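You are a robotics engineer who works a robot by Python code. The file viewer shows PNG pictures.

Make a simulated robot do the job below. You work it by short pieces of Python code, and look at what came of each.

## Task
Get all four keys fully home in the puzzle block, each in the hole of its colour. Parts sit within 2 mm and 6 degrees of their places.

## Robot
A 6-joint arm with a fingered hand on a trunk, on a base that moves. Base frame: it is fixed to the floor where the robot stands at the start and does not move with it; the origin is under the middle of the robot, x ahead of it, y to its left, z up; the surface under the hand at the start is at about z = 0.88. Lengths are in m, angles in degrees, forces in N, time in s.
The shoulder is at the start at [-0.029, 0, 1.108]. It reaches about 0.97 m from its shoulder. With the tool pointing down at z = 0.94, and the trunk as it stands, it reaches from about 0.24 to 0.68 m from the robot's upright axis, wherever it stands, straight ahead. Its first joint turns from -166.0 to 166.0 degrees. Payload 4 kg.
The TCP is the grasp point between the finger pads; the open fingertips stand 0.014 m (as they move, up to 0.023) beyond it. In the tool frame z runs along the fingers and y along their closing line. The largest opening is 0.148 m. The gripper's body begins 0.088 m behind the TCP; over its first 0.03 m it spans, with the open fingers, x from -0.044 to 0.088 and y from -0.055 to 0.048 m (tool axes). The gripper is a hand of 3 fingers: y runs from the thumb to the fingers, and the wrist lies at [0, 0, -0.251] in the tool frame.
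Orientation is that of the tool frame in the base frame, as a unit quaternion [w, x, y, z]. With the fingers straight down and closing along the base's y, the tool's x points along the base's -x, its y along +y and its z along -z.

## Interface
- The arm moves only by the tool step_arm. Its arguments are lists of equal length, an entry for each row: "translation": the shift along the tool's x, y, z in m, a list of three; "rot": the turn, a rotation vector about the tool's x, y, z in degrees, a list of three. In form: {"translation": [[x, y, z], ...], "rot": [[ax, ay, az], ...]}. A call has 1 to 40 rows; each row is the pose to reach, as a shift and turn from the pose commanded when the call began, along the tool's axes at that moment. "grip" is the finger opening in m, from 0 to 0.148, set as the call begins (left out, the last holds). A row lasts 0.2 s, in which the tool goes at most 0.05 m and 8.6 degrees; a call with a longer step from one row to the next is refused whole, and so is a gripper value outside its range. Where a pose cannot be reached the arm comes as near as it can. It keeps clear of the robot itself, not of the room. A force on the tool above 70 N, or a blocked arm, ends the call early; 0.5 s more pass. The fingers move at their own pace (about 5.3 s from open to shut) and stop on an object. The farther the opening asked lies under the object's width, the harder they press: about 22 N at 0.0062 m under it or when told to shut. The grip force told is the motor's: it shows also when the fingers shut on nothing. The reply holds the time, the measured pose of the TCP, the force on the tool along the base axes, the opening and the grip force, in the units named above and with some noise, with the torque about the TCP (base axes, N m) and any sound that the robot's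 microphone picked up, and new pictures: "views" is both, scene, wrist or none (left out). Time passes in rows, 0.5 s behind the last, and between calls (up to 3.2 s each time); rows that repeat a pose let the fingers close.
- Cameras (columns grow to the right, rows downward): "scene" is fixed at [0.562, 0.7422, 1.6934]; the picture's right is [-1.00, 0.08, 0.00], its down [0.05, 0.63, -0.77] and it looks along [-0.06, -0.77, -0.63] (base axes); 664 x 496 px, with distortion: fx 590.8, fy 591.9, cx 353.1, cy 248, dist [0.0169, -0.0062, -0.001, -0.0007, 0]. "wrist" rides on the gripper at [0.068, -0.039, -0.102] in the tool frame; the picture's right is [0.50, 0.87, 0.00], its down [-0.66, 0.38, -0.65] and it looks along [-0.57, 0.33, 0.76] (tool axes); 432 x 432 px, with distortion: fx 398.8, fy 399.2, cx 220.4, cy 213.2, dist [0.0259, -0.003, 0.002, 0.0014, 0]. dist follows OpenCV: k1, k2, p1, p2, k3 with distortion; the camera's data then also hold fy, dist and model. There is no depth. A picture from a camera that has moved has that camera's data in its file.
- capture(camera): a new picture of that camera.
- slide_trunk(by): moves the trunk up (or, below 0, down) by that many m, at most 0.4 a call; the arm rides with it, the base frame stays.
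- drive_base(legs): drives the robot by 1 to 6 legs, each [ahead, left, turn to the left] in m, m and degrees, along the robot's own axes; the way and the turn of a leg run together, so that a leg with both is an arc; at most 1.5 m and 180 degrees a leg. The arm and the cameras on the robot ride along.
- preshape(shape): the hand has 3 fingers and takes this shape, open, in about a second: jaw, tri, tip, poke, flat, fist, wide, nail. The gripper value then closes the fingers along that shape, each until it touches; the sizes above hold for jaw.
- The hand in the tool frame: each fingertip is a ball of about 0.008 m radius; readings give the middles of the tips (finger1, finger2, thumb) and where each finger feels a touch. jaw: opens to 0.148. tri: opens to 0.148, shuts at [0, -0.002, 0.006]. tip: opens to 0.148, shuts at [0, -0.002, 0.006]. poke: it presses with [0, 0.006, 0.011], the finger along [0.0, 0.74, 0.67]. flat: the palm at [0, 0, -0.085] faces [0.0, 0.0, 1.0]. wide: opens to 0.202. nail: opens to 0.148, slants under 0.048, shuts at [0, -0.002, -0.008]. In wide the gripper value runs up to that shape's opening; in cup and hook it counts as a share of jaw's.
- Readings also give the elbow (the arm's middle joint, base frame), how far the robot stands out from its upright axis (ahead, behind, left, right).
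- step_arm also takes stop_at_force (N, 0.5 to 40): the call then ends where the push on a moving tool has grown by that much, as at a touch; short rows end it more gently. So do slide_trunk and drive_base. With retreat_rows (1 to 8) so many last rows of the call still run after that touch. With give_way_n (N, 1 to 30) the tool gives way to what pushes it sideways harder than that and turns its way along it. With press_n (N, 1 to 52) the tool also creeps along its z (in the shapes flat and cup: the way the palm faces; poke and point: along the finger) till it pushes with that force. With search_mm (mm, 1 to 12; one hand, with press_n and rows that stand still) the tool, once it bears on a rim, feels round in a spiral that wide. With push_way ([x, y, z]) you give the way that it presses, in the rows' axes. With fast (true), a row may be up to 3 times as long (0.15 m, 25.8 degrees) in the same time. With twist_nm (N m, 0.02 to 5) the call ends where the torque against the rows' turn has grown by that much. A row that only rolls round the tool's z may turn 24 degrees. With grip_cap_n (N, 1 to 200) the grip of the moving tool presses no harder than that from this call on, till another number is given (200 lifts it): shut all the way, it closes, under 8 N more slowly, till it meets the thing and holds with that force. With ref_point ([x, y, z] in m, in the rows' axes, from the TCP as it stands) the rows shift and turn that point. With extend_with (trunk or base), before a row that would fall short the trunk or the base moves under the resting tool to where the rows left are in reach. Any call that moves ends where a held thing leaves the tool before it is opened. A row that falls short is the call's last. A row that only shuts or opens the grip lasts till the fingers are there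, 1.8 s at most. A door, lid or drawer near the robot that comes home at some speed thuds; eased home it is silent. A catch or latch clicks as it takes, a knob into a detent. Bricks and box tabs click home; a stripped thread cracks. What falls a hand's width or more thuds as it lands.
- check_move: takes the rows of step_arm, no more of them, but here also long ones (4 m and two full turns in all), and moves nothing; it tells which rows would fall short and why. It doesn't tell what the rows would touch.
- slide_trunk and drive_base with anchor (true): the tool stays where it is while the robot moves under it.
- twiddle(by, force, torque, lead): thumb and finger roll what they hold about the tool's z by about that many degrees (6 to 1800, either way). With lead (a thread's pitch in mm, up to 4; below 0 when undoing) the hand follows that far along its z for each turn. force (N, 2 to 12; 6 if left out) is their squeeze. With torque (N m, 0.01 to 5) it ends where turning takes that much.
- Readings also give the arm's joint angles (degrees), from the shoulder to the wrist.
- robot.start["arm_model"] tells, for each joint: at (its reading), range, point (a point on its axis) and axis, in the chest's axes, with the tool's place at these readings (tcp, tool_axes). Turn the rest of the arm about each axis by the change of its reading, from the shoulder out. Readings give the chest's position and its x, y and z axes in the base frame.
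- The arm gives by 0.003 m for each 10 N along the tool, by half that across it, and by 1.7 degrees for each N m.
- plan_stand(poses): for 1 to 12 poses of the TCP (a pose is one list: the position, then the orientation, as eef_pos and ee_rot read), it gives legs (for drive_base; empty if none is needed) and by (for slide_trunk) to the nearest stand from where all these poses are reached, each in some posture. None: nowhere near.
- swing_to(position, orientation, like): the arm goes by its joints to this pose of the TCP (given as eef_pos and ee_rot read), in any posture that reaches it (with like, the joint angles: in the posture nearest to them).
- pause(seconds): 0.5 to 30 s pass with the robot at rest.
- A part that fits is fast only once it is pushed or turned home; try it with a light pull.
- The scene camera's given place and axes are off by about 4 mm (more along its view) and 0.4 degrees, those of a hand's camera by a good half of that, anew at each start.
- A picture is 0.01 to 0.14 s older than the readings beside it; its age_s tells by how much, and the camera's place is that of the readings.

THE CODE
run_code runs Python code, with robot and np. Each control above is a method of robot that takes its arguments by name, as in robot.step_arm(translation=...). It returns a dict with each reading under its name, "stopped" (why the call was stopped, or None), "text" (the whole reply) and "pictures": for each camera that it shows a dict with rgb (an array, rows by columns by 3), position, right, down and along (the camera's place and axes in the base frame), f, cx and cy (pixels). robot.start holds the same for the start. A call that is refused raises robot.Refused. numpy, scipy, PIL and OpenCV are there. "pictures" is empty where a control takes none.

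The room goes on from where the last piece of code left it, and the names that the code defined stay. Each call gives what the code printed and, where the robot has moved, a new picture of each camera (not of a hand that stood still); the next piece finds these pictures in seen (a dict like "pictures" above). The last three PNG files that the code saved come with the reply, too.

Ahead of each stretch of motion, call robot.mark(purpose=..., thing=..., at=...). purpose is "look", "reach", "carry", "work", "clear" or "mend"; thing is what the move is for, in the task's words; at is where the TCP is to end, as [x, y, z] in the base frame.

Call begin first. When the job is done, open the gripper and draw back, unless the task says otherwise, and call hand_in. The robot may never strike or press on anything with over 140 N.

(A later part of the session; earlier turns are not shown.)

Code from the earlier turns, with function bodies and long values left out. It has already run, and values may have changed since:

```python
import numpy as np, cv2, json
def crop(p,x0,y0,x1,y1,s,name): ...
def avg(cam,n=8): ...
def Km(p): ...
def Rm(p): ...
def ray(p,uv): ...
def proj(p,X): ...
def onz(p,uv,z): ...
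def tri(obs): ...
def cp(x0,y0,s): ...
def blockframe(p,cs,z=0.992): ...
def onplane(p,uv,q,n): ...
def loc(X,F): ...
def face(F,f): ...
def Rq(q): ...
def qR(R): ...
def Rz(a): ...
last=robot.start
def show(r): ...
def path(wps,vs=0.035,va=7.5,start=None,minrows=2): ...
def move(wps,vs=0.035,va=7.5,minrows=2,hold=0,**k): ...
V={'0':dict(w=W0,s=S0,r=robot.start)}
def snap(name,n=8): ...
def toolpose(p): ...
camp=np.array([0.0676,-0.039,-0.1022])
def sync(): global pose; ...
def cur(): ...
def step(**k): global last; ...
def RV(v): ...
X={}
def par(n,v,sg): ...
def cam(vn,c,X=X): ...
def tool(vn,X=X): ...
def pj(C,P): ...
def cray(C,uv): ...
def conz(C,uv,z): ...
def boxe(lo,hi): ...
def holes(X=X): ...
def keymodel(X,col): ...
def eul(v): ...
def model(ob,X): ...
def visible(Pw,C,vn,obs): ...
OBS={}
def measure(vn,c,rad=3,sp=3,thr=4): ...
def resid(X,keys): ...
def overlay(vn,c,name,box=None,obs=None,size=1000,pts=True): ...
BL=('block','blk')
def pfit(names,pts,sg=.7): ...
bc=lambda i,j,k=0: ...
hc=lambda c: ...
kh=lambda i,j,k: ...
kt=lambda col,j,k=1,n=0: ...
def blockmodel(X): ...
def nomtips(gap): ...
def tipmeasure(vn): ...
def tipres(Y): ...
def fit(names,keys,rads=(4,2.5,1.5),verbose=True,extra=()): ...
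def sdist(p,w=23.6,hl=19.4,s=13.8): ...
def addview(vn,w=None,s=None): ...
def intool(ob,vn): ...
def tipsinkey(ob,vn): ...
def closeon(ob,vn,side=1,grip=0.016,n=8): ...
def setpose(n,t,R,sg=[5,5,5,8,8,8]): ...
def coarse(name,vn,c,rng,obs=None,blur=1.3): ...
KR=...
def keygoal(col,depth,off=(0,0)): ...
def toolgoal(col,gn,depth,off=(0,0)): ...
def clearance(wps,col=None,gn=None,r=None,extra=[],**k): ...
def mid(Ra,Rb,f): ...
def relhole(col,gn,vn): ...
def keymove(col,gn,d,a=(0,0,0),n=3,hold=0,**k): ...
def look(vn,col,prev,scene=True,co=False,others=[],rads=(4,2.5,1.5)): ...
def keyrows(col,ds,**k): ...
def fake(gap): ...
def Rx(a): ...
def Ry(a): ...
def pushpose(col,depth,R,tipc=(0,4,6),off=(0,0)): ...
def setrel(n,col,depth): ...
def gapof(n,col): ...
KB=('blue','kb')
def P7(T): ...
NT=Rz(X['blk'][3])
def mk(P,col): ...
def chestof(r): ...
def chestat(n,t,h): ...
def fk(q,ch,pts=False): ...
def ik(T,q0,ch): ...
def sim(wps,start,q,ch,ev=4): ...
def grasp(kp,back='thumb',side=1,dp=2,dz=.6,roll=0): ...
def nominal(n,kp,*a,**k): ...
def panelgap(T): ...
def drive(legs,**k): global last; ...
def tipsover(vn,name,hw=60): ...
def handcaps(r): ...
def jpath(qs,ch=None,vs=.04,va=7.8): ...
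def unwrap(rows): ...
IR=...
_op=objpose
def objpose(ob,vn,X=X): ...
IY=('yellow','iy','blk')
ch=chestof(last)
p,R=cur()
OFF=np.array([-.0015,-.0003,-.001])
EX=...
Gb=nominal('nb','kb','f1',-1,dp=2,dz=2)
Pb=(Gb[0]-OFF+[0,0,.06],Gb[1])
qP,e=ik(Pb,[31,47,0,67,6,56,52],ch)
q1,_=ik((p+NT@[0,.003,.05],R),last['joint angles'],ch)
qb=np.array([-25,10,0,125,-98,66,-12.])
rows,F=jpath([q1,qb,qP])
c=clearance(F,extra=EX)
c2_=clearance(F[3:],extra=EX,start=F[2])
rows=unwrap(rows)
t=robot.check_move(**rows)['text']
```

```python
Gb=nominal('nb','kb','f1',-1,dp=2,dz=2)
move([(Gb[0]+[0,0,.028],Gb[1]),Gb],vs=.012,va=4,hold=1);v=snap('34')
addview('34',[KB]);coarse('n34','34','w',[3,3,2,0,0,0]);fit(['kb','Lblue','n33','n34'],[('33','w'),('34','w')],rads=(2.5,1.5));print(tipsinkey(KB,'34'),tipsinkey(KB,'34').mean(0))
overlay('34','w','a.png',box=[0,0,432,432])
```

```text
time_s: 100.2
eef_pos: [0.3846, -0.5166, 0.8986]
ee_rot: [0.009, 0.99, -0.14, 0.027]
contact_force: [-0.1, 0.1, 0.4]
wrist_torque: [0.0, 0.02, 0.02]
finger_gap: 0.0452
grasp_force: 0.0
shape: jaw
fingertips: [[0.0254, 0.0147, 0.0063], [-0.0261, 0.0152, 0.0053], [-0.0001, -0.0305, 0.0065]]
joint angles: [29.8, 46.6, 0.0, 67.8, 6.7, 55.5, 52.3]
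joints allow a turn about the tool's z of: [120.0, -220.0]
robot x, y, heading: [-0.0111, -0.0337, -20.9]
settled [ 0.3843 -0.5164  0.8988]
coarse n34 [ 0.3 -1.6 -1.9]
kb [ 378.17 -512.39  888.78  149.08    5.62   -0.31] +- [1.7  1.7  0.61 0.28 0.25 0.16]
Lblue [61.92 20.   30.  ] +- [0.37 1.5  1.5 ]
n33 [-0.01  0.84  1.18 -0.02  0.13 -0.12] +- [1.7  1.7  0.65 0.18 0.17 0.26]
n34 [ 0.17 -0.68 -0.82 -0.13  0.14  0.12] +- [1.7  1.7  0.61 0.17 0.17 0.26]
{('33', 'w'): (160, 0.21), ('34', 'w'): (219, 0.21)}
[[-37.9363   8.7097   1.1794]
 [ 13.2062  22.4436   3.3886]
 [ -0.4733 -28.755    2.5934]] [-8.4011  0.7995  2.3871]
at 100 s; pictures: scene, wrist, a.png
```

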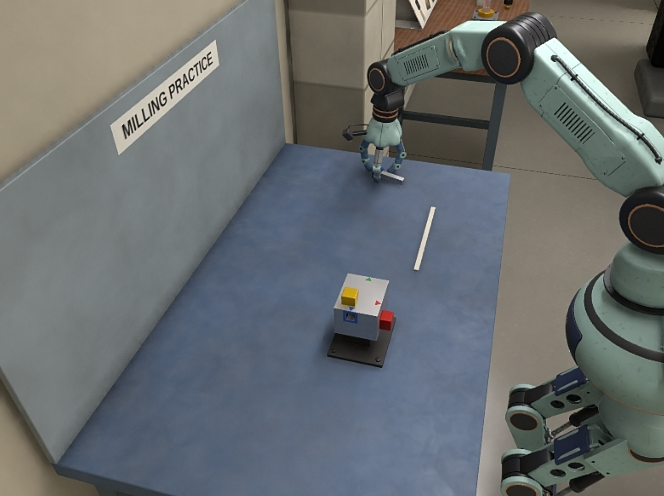

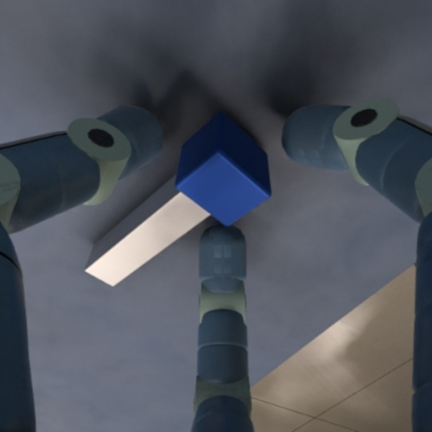

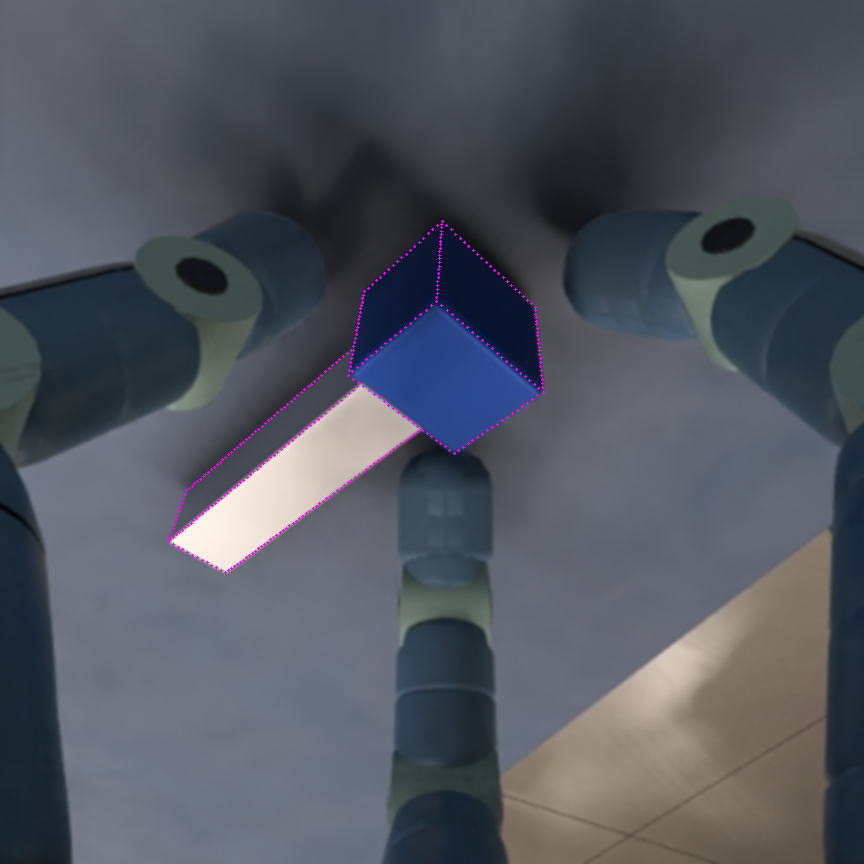

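```python
t,R=intool(KB,'34');d=(R@[.4,-.3,-1.0])/1000
step(translation=[d.tolist()]*3,rot=[[0,0,0]]*3,grip=0.016);snap('35')
setpose('g35',*intool(KB,'34'));addview('35',[('blue','g35','tool')]);coarse('g35','35','w',[4,4,3,3,3,2]);fit(['g35'],[('35','w')],rads=(2.5,1.5));tk=tipsinkey(OBS['35','w'][0],'35');print(tk)
overlay('35','w','b.png',box=[0,0,432,432])
p,R=cur();B1=toolgoal('blue','g35',-14);B1=(B1[0]-OFF,B1[1])
wps=[(p+[0,.005,.05],mid(R,B1[1],.03)),(NT@[.50,-.08,1.045],mid(R,B1[1],.4)),(NT@[.47,.17,1.065],mid(R,B1[1],.8)),(B1[0]+NT@[0,.008,.05],B1[1]),B1]
sim(wps,cur(),last['joint angles'],chestof(last));c=clearance(wps,'blue','g35',extra=EX);t=robot.check_move(**path(wps))['text'];print(t)
if t.startswith('every') and c[0]>15 and c[1]>10 and last['grasp_force']>15 and np.abs(tk.mean(0)-[-8.8,-1.5,0]).max()<2.5:
    robot.mark(purpose='carry',thing='blue key',at=B1[0].tolist())
    move(wps,vs=.03,va=6.5,hold=2);snap('36');par('g36',X['g35'],[3,3,3,4,4,4]);o=[('blue','g36','tool'),BL,IR,IY];addview('36',o,o)
    coarse('n36','36','w',[4,4,3,0,0,0],obs=o[1:]);fit(['g36','n36'],[('36','w'),('36','s')],rads=(5,2.5,1.5));relhole('blue','g36','36');overlay('36','w','a.png',box=[0,0,432,432]);overlay('36','s','c.png')
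```

```text
time_s: 101.2
eef_pos: [0.3852, -0.5166, 0.8972]
ee_rot: [0.009, 0.99, -0.14, 0.027]
contact_force: [-0.5, -0.8, 0.3]
mean force: [0.37, -0.05, 0.27]
wrist_torque: [-0.05, -0.04, 0.01]
finger_gap: 0.0253
grasp_force: 19.6
shape: jaw
fingertips: [[0.0157, 0.0085, 0.0038], [-0.0163, 0.0084, 0.0036], [-0.0003, -0.0175, 0.0051]]
touch: [[0.0107, 0.0054, 0.0053], [-0.0119, 0.0073, 0.0042], [-0.0011, -0.0122, 0.0042]]
joint angles: [29.8, 46.7, 0.0, 67.8, 6.7, 55.3, 52.3]
joints allow a turn about the tool's z of: [120.0, -220.0]
robot x, y, heading: [-0.0111, -0.0337, -20.9]
settled [ 0.3847 -0.5172  0.8961]
coarse g35 [-1.6  2.5 -2.5  0.3 -0.7  1.1]
g35 [  -8.74   -0.87    5.39 -164.88   -3.22  180.02] +- [0.16 0.09 0.22 0.1  0.15 0.25]
{('35', 'w'): (174, 0.23)}
[[-28.5412   3.8614  -2.2156]
 [  5.9332  13.1891  -0.2778]
 [ -3.239  -21.3776  -0.7808]]
rows 25 err 0.0 margin [124.  72.  55. 155.  43. 120.] maxstep 4.0 end [-39.  36.  76.  -9.  64.  26.] wrist nt [0.4553 0.3221 1.2295]
clear hand/key/table min [40.2 14.8  2. ] at [0.78 0.99 0.  ] end [51.4 14.8 84.8]
every row is in reach
fingertips at the last pose, as now bent (base frame): [[0.541, 0.153, 0.972], [0.54, 0.121, 0.974], [0.515, 0.139, 0.973]]
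time_s: 107.4
eef_pos: [0.5325, 0.1376, 0.9779]
ee_rot: [0.017, 0.735, 0.678, -0.025]
contact_force: [-0.9, 0.0, -0.6]
mean force: [0.2, -0.42, -0.87]
wrist_torque: [0.0, 0.0, 0.02]
finger_gap: 0.0245
grasp_force: 22.2
shape: jaw
fingertips: [[0.0144, 0.0083, 0.0039], [-0.0157, 0.0101, 0.005], [-0.0007, -0.016, 0.0039]]
touch: [[0.0108, 0.0078, 0.0053], [-0.0123, 0.0085, 0.0046], [-0.001, -0.0113, 0.004]]
joint angles: [-38.6, 35.7, 0.0, 76.1, -9.1, 63.7, 26.6]
joints allow a turn about the tool's z of: [140.0, -200.0]
robot x, y, heading: [-0.0111, -0.0337, -20.9]
settled [0.5329 0.1368 0.977 ]
coarse n36 [-0.3  0.1 -0.8]
g36 [  -9.27    0.33    5.98 -163.97   -2.83  180.15] +- [0.15 0.09 0.21 0.1  0.14 0.26]
n36 [-0.89  0.34 -0.61  0.09 -0.15  0.25] +- [0.21 0.2  0.15 0.11 0.07 0.13]
{('36', 'w'): (358, 0.25), ('36', 's'): (125, 0.13)}
tip depth,y,z [-14.75   1.62  -1.97] roll,pitch,yaw [ 0.65 -0.41 -0.63]
at 107 s; pictures: scene, wrist, b.png, a.png, c.png
```

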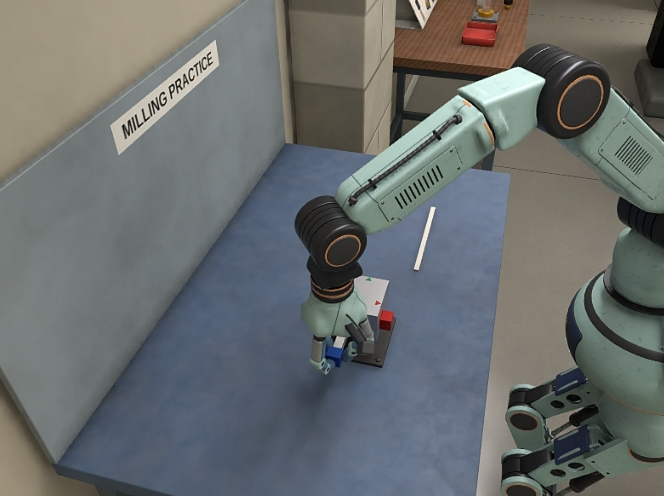

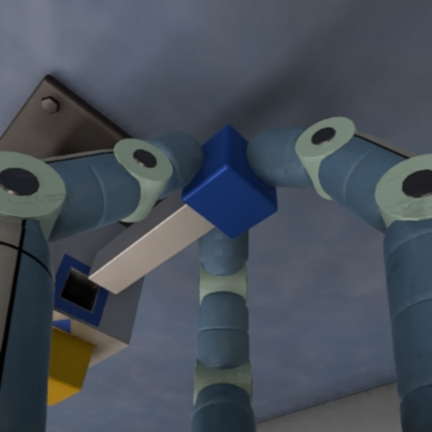

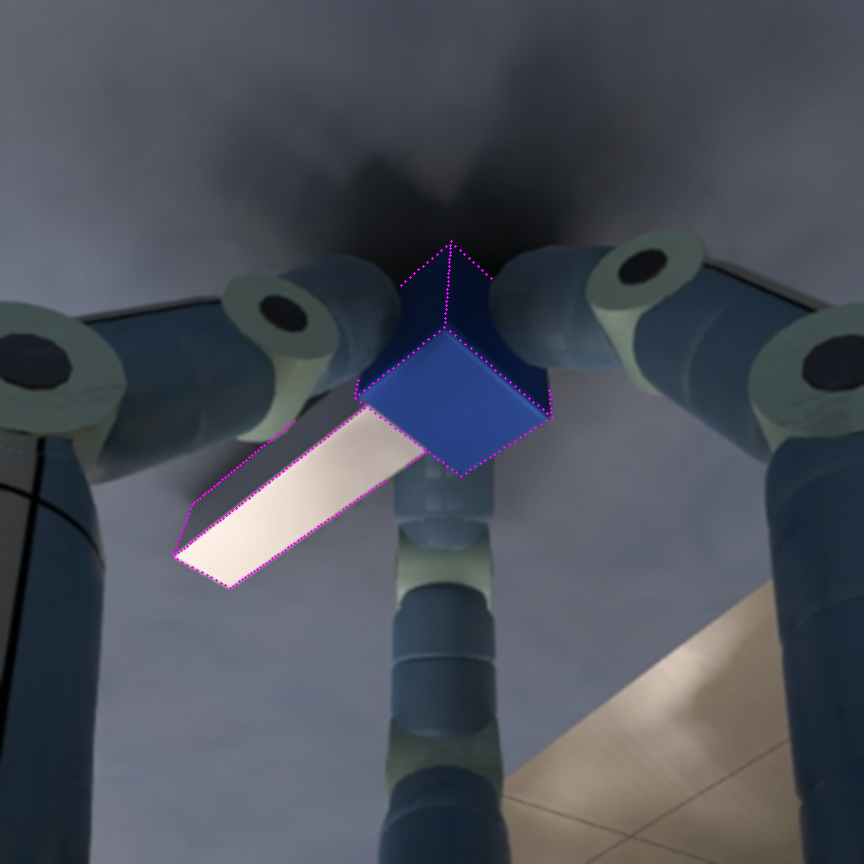

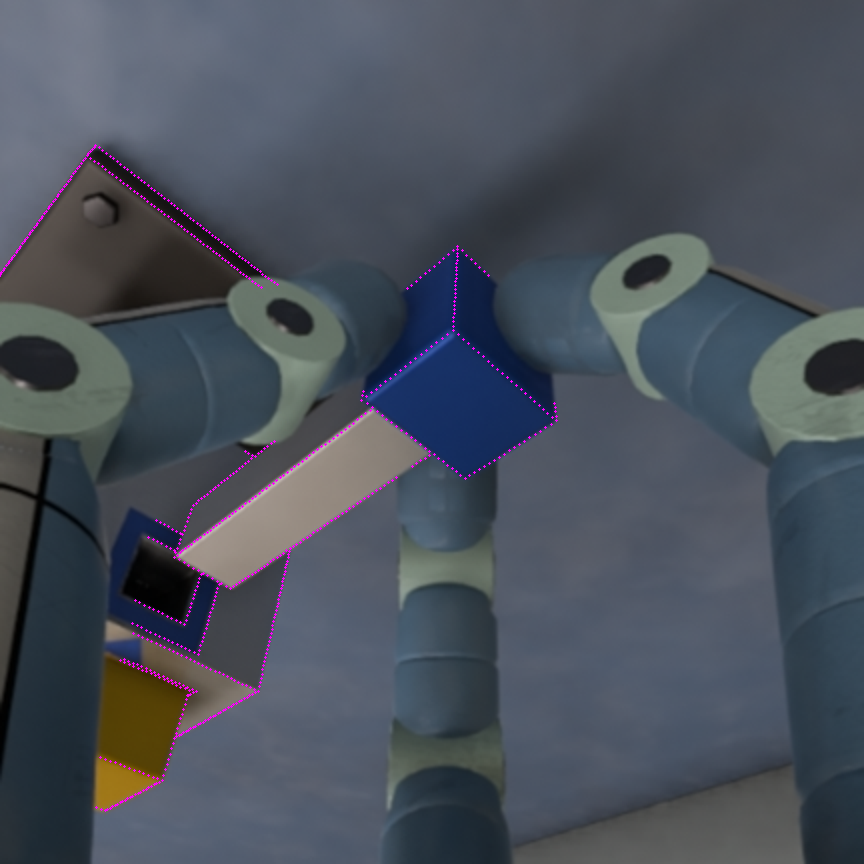

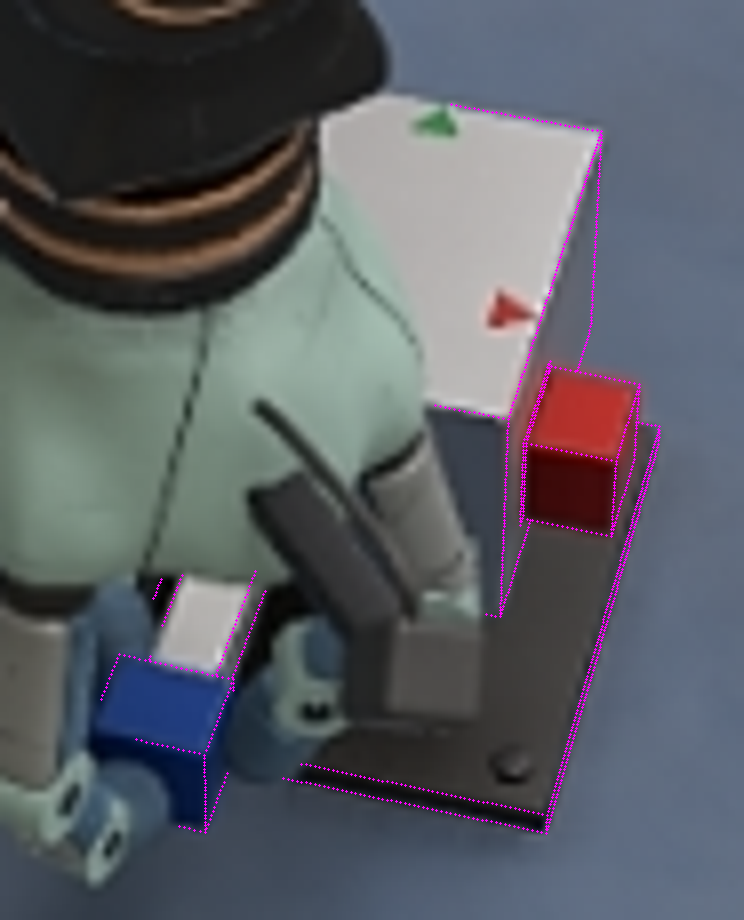

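```python
keymove('blue','g36',[12.3,-1.5,1.4],[0,0,.5],n=4,hold=2)
look('37','blue','g36',scene=False,others=[IR,IY],rads=(6,4,2,1.5));overlay('37','w','a.png',box=[40,210,200,370])
```

```text
time_s: 108.7
eef_pos: [0.5247, 0.1268, 0.9787]
ee_rot: [0.013, 0.732, 0.681, -0.028]
contact_force: [0.2, 0.0, 0.1]
mean force: [0.01, -0.35, -0.85]
wrist_torque: [0.03, 0.03, -0.04]
finger_gap: 0.0245
grasp_force: 21.9
shape: jaw
fingertips: [[0.0144, 0.0083, 0.0039], [-0.0157, 0.0101, 0.005], [-0.0007, -0.016, 0.0039]]
touch: [[0.011, 0.0081, 0.0052], [-0.0116, 0.008, 0.0044], [-0.0009, -0.0116, 0.0047]]
joint angles: [-37.8, 34.1, 0.0, 78.7, -8.8, 62.9, 25.4]
joints allow a turn about the tool's z of: [140.0, -190.0]
robot x, y, heading: [-0.0111, -0.0337, -20.9]
settled [0.5235 0.1262 0.9784]
g37 [  -9.31    0.33    6.01 -163.96   -2.74  180.04] +- [0.15 0.09 0.22 0.1  0.14 0.25]
n37 [ 1.07  0.37 -0.38  0.17 -0.17  0.02] +- [0.2  0.2  0.14 0.11 0.06 0.14]
{('37', 'w'): (418, 0.23)}
tip depth,y,z [-2.3  -1.6  -0.39] roll,pitch,yaw [-0.02 -0.44 -0.41]
at 109 s; pictures: scene, wrist, a.png
```

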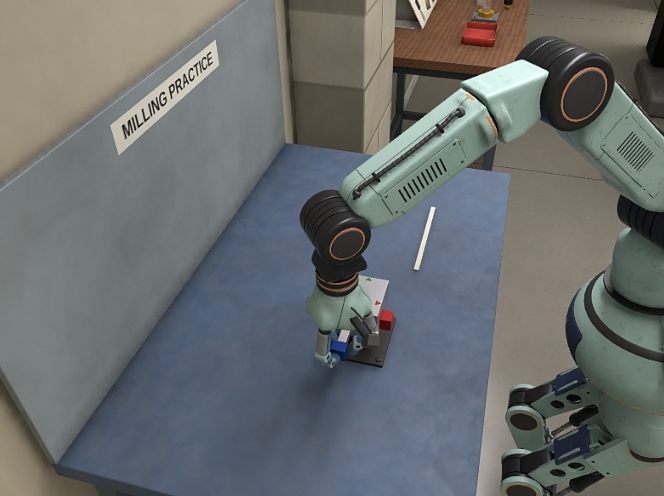

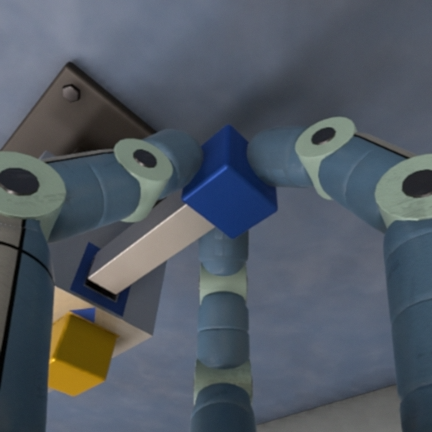

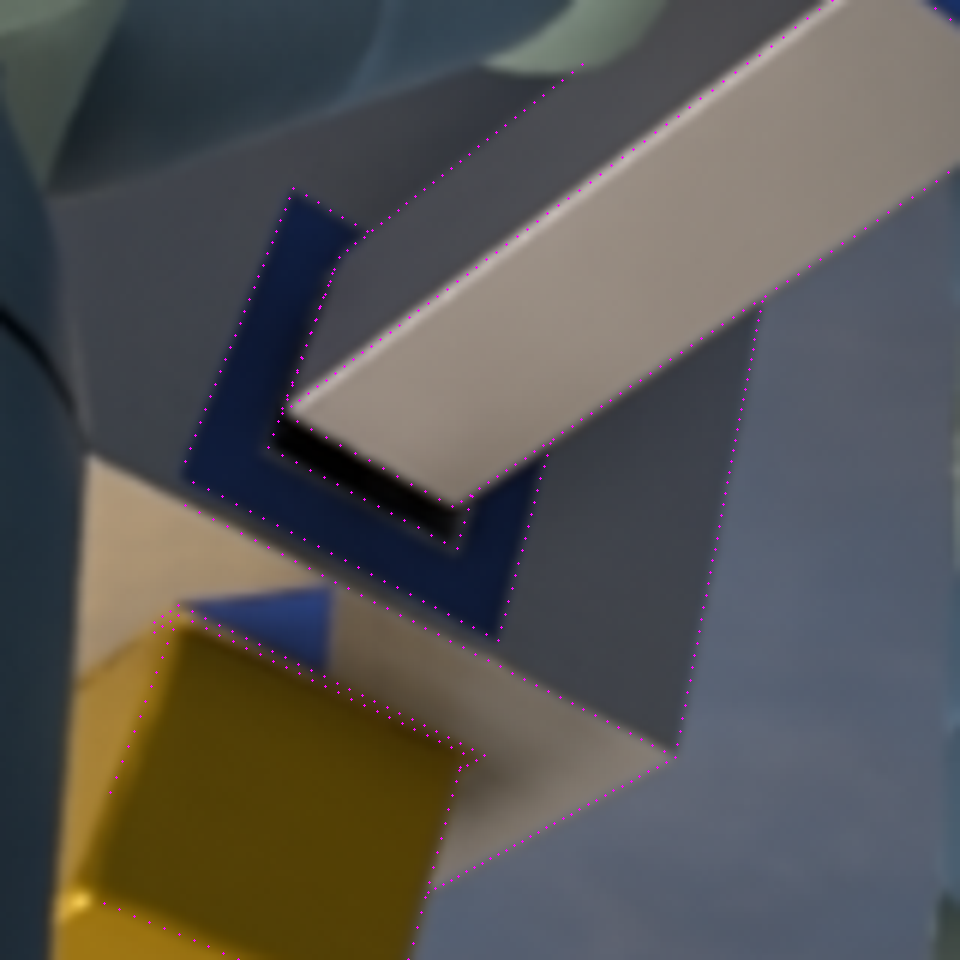

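```python
for d in(24,28,32): print(d,end=' ');clearance([toolgoal('blue','g37',d)],r=fake(.044),extra=EX)
robot.mark(purpose='work',thing='blue key',at=toolgoal('blue','g37',26)[0].tolist())
keyrows('blue',[[d,1.35,.35] for d in[.2,.8,1.6,2.5,3.5,5,7.5,11,14,17,21,25,28]],stop_at_force=4.5)
look('38','blue','g37',scene=False,others=[IR,IY],rads=(4,2,1.5));overlay('38','w','a.png',box=[0,0,432,432])
```

```text
24 clear hand/key/table min [11.  99.  83.4] at [0.8 0.  0. ] end [11.  99.  84.2]
28 clear hand/key/table min [ 7.1 99.  83.4] at [0.83 0.   0.  ] end [ 7.1 99.  84.2]
32 clear hand/key/table min [ 3.3 99.  83.4] at [0.83 0.   0.  ] end [ 3.3 99.  84.2]
time_s: 111.0
eef_pos: [0.5249, 0.1215, 0.9808]
ee_rot: [0.013, 0.732, 0.681, -0.028]
contact_force: [0.5, 2.2, -1.5]
wrist_torque: [-0.01, -0.03, -0.02]
finger_gap: 0.0245
grasp_force: 21.8
shape: jaw
fingertips: [[0.0154, 0.0097, 0.0044], [-0.0157, 0.0101, 0.005], [-0.0007, -0.016, 0.0039]]
touch: [[0.0107, 0.0081, 0.005], [-0.012, 0.0089, 0.0047], [-0.001, -0.0112, 0.004]]
joint angles: [-37.3, 33.7, 0.0, 79.2, -8.8, 62.7, 24.8]
elbow: [0.2271, 0.0336, 1.3695]
joints allow a turn about the tool's z of: [140.0, -190.0]
trunk travel left (down, up): [-0.26, 0.057]
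robot x, y, heading: [-0.0111, -0.0337, -20.9]
stands out: [0.507, 0.288, 0.419, 0.26]
chest position: [-0.0678, -0.0119, 1.1141]
chest axes: [[0.926, -0.3477, -0.1468], [0.3515, 0.9362, -0.0002], [0.1375, -0.0515, 0.9892]]
stopped in row 9: the force on the tool changed by as much as was asked; the commanded pose now lies on the row's line, as far along as the tool got
settled [0.5225 0.1215 0.9799]
force in key axes [-2.2399 -0.2699 -1.5   ] torque [ 0.0316  0.0007 -0.02  ]
g38 [  -8.94    0.44    5.51 -163.31   -0.84  179.79] +- [0.16 0.12 0.26 0.2  0.32 0.26]
n38 [ 2.05 -0.04 -1.1   0.07  0.25 -0.31] +- [0.18 0.19 0.14 0.12 0.07 0.14]
{('38', 'w'): (418, 0.26)}
tip depth,y,z [ 2.01 -1.09  3.15] roll,pitch,yaw [-0.56 -2.55 -1.46]
at 111 s; pictures: scene, wrist, a.png
```

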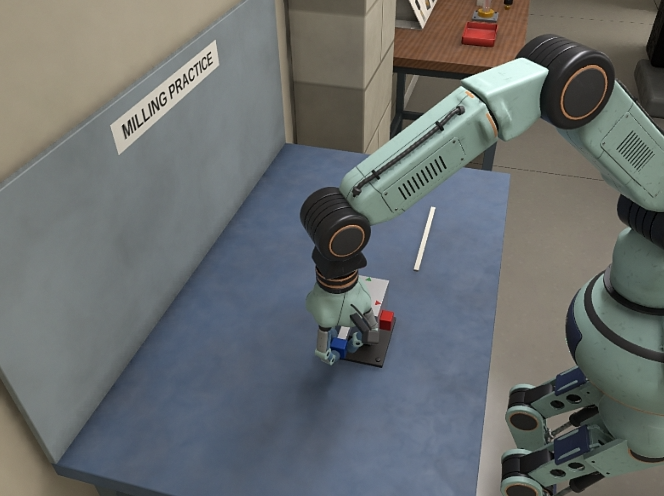

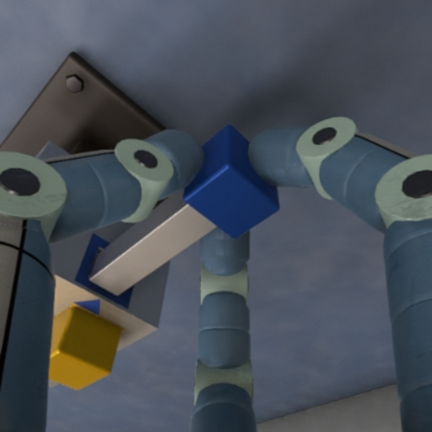

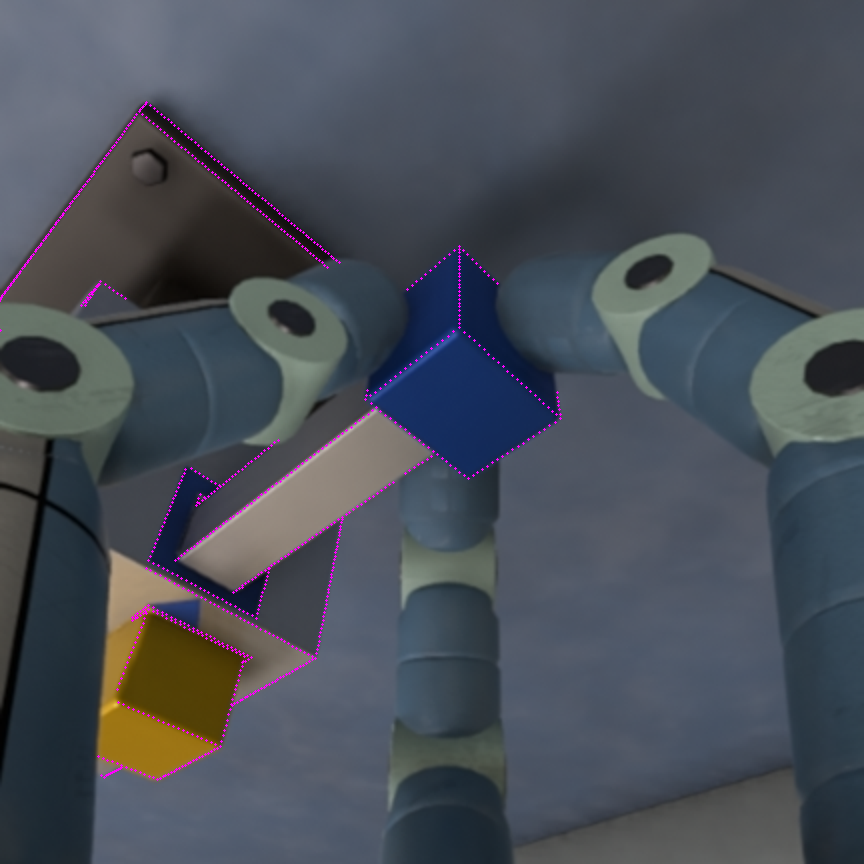

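```python
def tipdepth(Y,col,gn,vn):
    t,R=objpose((col,gn,'tool'),vn,Y);t0,Rk=keygoal(col,0);L=Y['L'+col][0];return (t+R[:,0]*L-t0-Rk[:,0]*X['L'+col][0])@Rk[:,0]
X['g38']=X['g37'].copy();X['g38'][:3]-=eul(X['g37'][3:])[:,0]*1.5
fit(['g38','n38'],[('38','w')],rads=(3,2,1.5,1.5),extra=[lambda Y:(tipdepth(Y,'blue','g38','38')+.1)/.03]);relhole('blue','g38','38')
overlay('38','w','a.png',box=[60,220,160,320]);crop(V['38']['w'],60,220,160,320,10,'b.png')
im=V['38']['w']['rgb'];crop((np.clip(im/110.,0,1)**.7*255).astype(np.uint8),60,220,160,320,10,'b.png')
```

```text
g38 [  -7.01    0.16    3.58 -164.57   -3.2   180.33] +- [0.16 0.07 0.22 0.09 0.13 0.26]
n38 [ 1.83  0.35 -1.   -0.01  0.24 -0.19] +- [0.18 0.17 0.14 0.12 0.06 0.14]
{('38', 'w'): (413, 0.32)}
tip depth,y,z [-0.1  -0.72  2.61] roll,pitch,yaw [-0.03 -0.27 -0.09]
at 111 s; pictures: a.png, b.png
```

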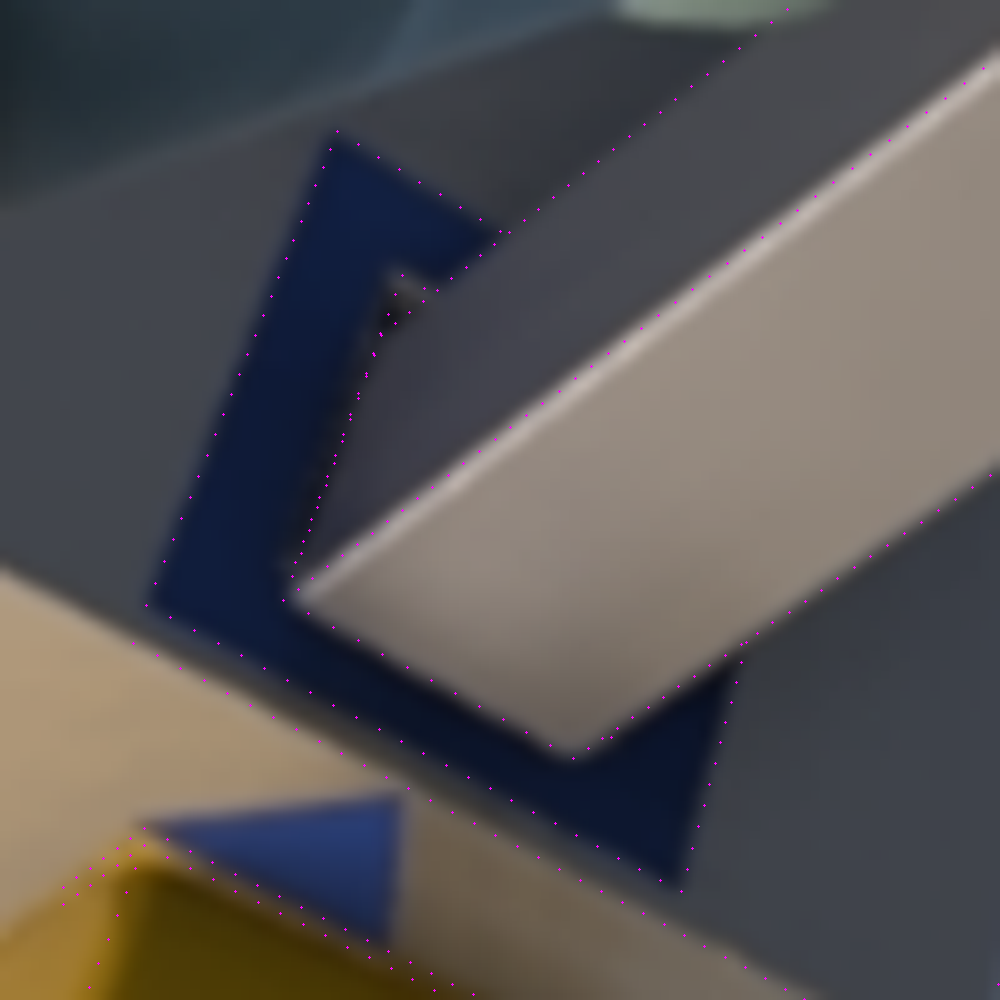

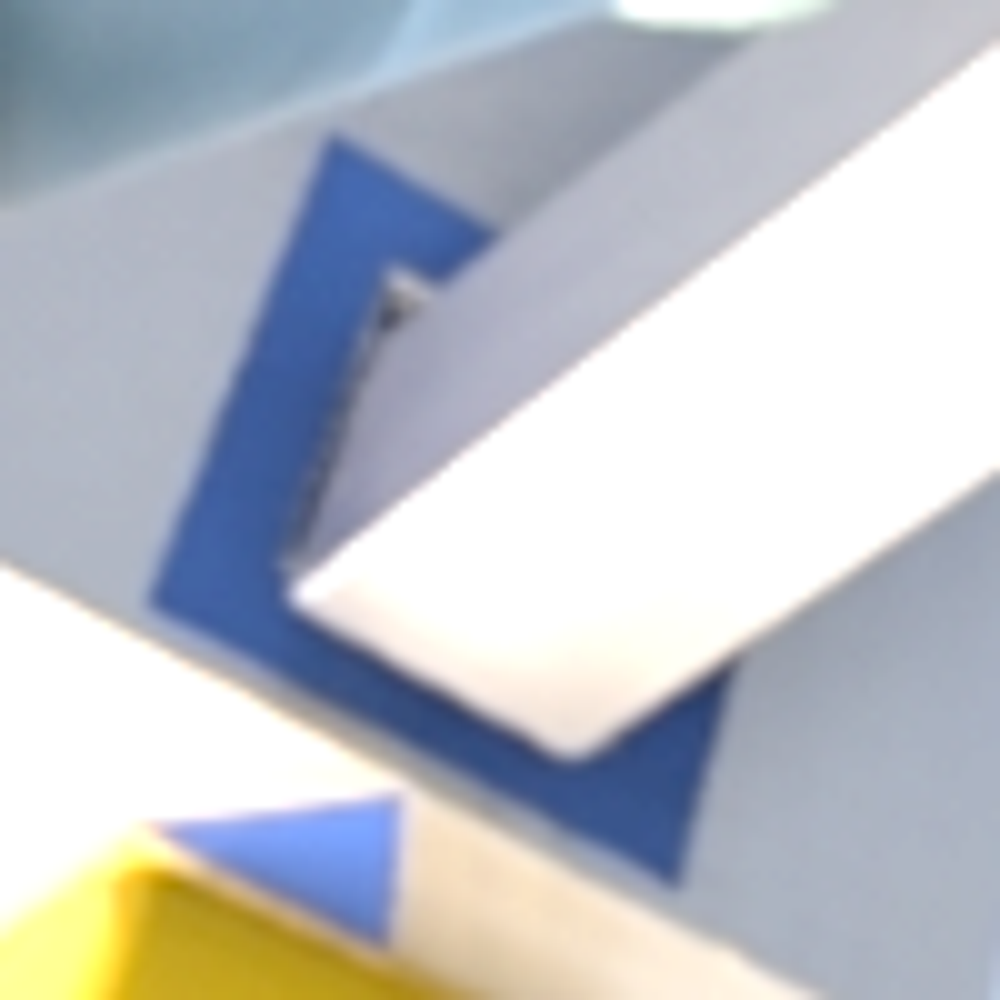

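```python
X['Lblue'][0]=60.3
for g in('g36','g37'): X[g][:3]+=(camp*1000-X[g][:3])*.006
X['g38']=X['g37'].copy();X['g38'][:3]-=eul(X['g37'][3:])[:,0]*.6
fit(['g38','n38','g37','n37','g36','n36','Lblue'],[('38','w'),('37','w'),('36','w'),('36','s')],rads=(3,2,1.5,1.5),extra=[lambda Y:(tipdepth(Y,'blue','g38','38')+.1)/.03,lambda Y:(Y['g38']-Y['g37'])/[.6,.4,.3,.3,.3,.3]])
for vn in('36','37','38'):relhole('blue','g'+vn,vn)
overlay('38','w','a.png',box=[60,110,290,340])
```

```text
g38 [  -8.94    0.49    5.54 -163.59   -1.1   179.97] +- [0.12 0.07 0.15 0.11 0.16 0.22]
n38 [ 1.95  0.02 -1.06  0.09  0.26 -0.25] +- [0.19 0.18 0.14 0.11 0.06 0.14]
g37 [  -9.16    0.13    5.57 -163.3    -1.46  180.02] +- [0.13 0.07 0.18 0.1  0.15 0.21]
n37 [ 1.07  0.37 -0.38  0.17 -0.17  0.02] +- [0.2  0.2  0.14 0.11 0.06 0.14]
g36 [  -9.07    0.09    5.47 -163.34   -1.63  180.15] +- [0.15 0.09 0.21 0.11 0.16 0.26]
n36 [-0.82  0.26 -0.6   0.11 -0.13  0.22] +- [0.21 0.2  0.15 0.11 0.07 0.13]
Lblue [59.82 20.   30.  ] +- [0.16 1.5  1.5 ]
{('38', 'w'): (436, 0.31), ('37', 'w'): (422, 0.23), ('36', 'w'): (365, 0.27), ('36', 's'): (123, 0.12)}
tip depth,y,z [-16.98   0.74  -0.25] roll,pitch,yaw [ 0.65 -1.58 -1.3 ]
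tip depth,y,z [-4.56 -2.5   1.36] roll,pitch,yaw [-0.01 -1.71 -1.07]
tip depth,y,z [-0.1  -0.76  2.79] roll,pitch,yaw [-0.4  -2.29 -1.12]
at 111 s; pictures: a.png
```

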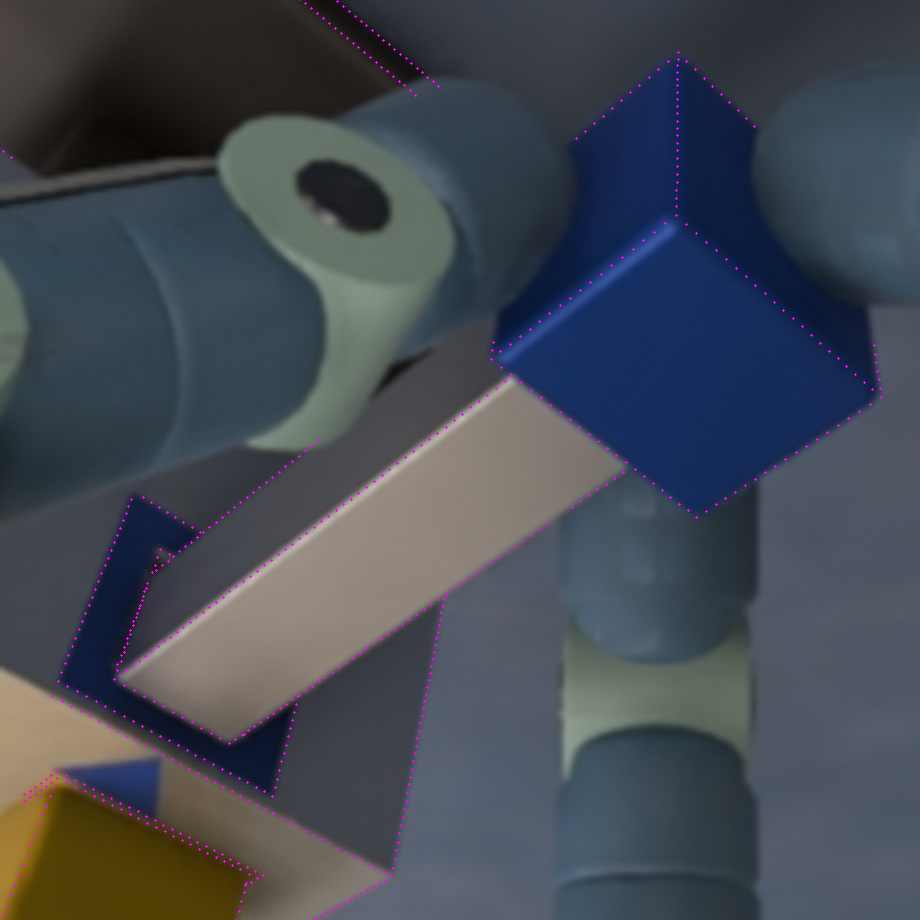

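```python
robot.mark(purpose='mend',thing='blue key',at=toolgoal('blue','g38',-1)[0].tolist())
keymove('blue','g38',[-1.8,.6,-2.3],[0,1.1,.6],n=3,hold=1)
look('39','blue','g37',scene=False,others=[IR,IY],rads=(4,2,1.5));overlay('39','w','a.png',box=[60,220,160,320])
```

```text
time_s: 111.9
eef_pos: [0.5249, 0.1232, 0.9784]
ee_rot: [0.01, 0.729, 0.684, -0.018]
contact_force: [0.0, -0.1, -0.4]
wrist_torque: [0.0, 0.02, 0.0]
finger_gap: 0.0244
grasp_force: 22.4
shape: jaw
fingertips: [[0.0154, 0.0097, 0.0044], [-0.0157, 0.0101, 0.005], [-0.0007, -0.016, 0.0039]]
touch: [[0.0115, 0.0077, 0.0047], [-0.0121, 0.0086, 0.003], [-0.0015, -0.0107, 0.004]]
joint angles: [-37.1, 33.5, 0.0, 80.0, -8.0, 61.3, 23.9]
joints allow a turn about the tool's z of: [140.0, -190.0]
robot x, y, heading: [-0.0111, -0.0337, -20.9]
settled [0.5258 0.1221 0.9776]
g39 [  -9.07    0.4     5.57 -163.21   -1.08  179.8 ] +- [0.15 0.09 0.21 0.1  0.14 0.26]
n39 [-0.74  0.49 -1.01  0.23 -0.09 -0.08] +- [0.19 0.18 0.13 0.1  0.06 0.14]
{('39', 'w'): (428, 0.25)}
tip depth,y,z [-1.18 -0.21 -0.95] roll,pitch,yaw [-0.04 -1.01 -0.85]
at 112 s; pictures: scene, wrist, a.png
```

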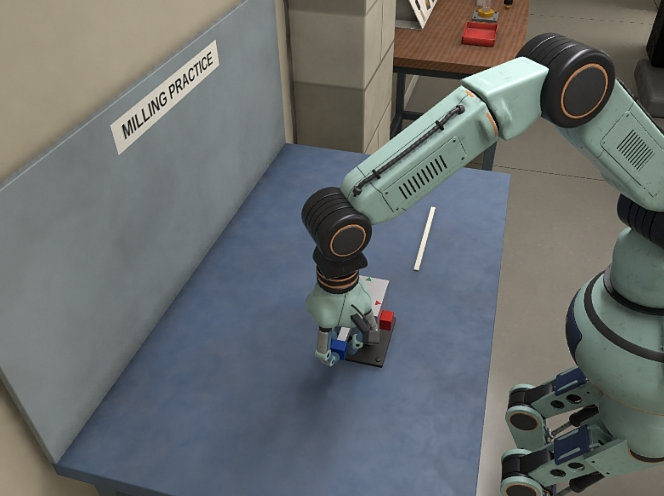

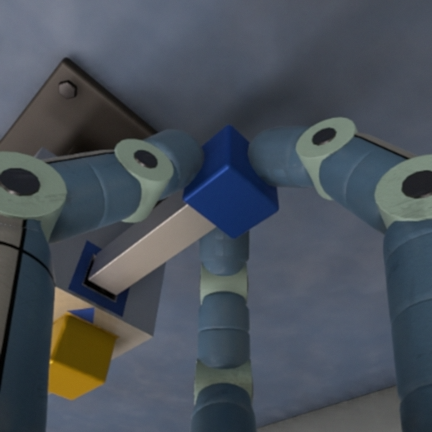

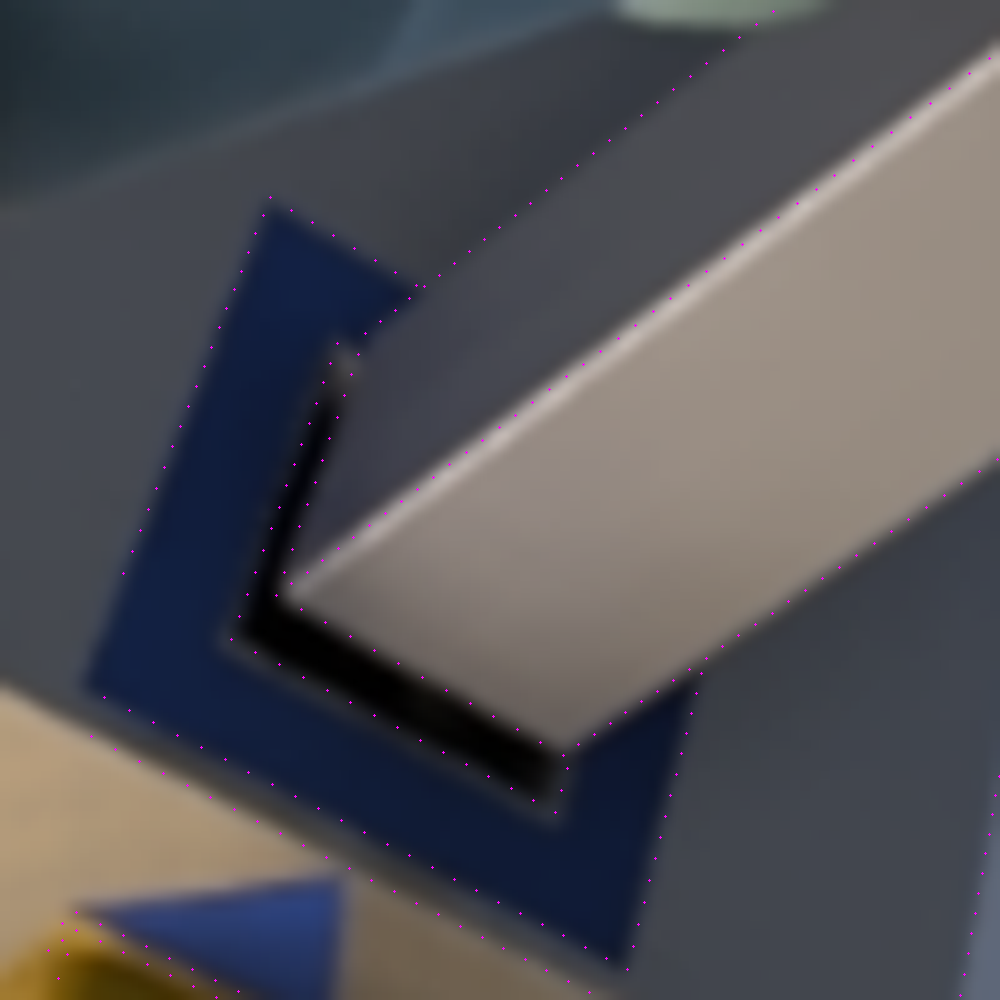

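```python
robot.mark(purpose='work',thing='blue key',at=toolgoal('blue','g39',26)[0].tolist())
keyrows('blue',[[d,.1,.8] for d in[0,.6,1.3,2.2,3.3,5,7.5,11,14,17,21,24.5,27]],stop_at_force=4.5)
look('40','blue','g39',scene=False,others=[IR,IY],rads=(4,2,1.5));overlay('40','w','a.png',box=[0,0,432,432])
```

```text
time_s: 114.9
eef_pos: [0.5178, 0.094, 0.9778]
ee_rot: [0.009, 0.729, 0.684, -0.018]
contact_force: [-2.0, 1.4, 1.2]
wrist_torque: [-0.03, -0.02, -0.08]
finger_gap: 0.0233
grasp_force: 22.0
shape: jaw
fingertips: [[0.015, 0.0099, 0.0057], [-0.0157, 0.0101, 0.005], [0.0004, -0.0161, 0.0055]]
touch: [[0.0108, 0.0077, 0.0051], [-0.0121, 0.0088, 0.0051], [-0.0011, -0.0101, 0.0055]]
joint angles: [-34.7, 31.1, 0.0, 83.9, -7.9, 59.5, 21.6]
joints allow a turn about the tool's z of: [150.0, -190.0]
robot x, y, heading: [-0.0111, -0.0337, -20.9]
settled [0.5161 0.096  0.977 ]
force in key axes [-0.6449 -2.3546  1.2   ] torque [ 0.0289 -0.0215 -0.08  ]
g40 [  -8.65    0.08    5.13 -161.74   -0.15  179.05] +- [0.15 0.12 0.25 0.23 0.32 0.26]
n40 [ 0.03  0.11  0.06 -0.19  0.   -0.02] +- [0.09 0.12 0.09 0.06 0.05 0.09]
{('40', 'w'): (500, 0.2)}
tip depth,y,z [26.36 -1.67  1.31] roll,pitch,yaw [-0.69 -2.26 -2.38]
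at 115 s; pictures: scene, wrist, a.png
```

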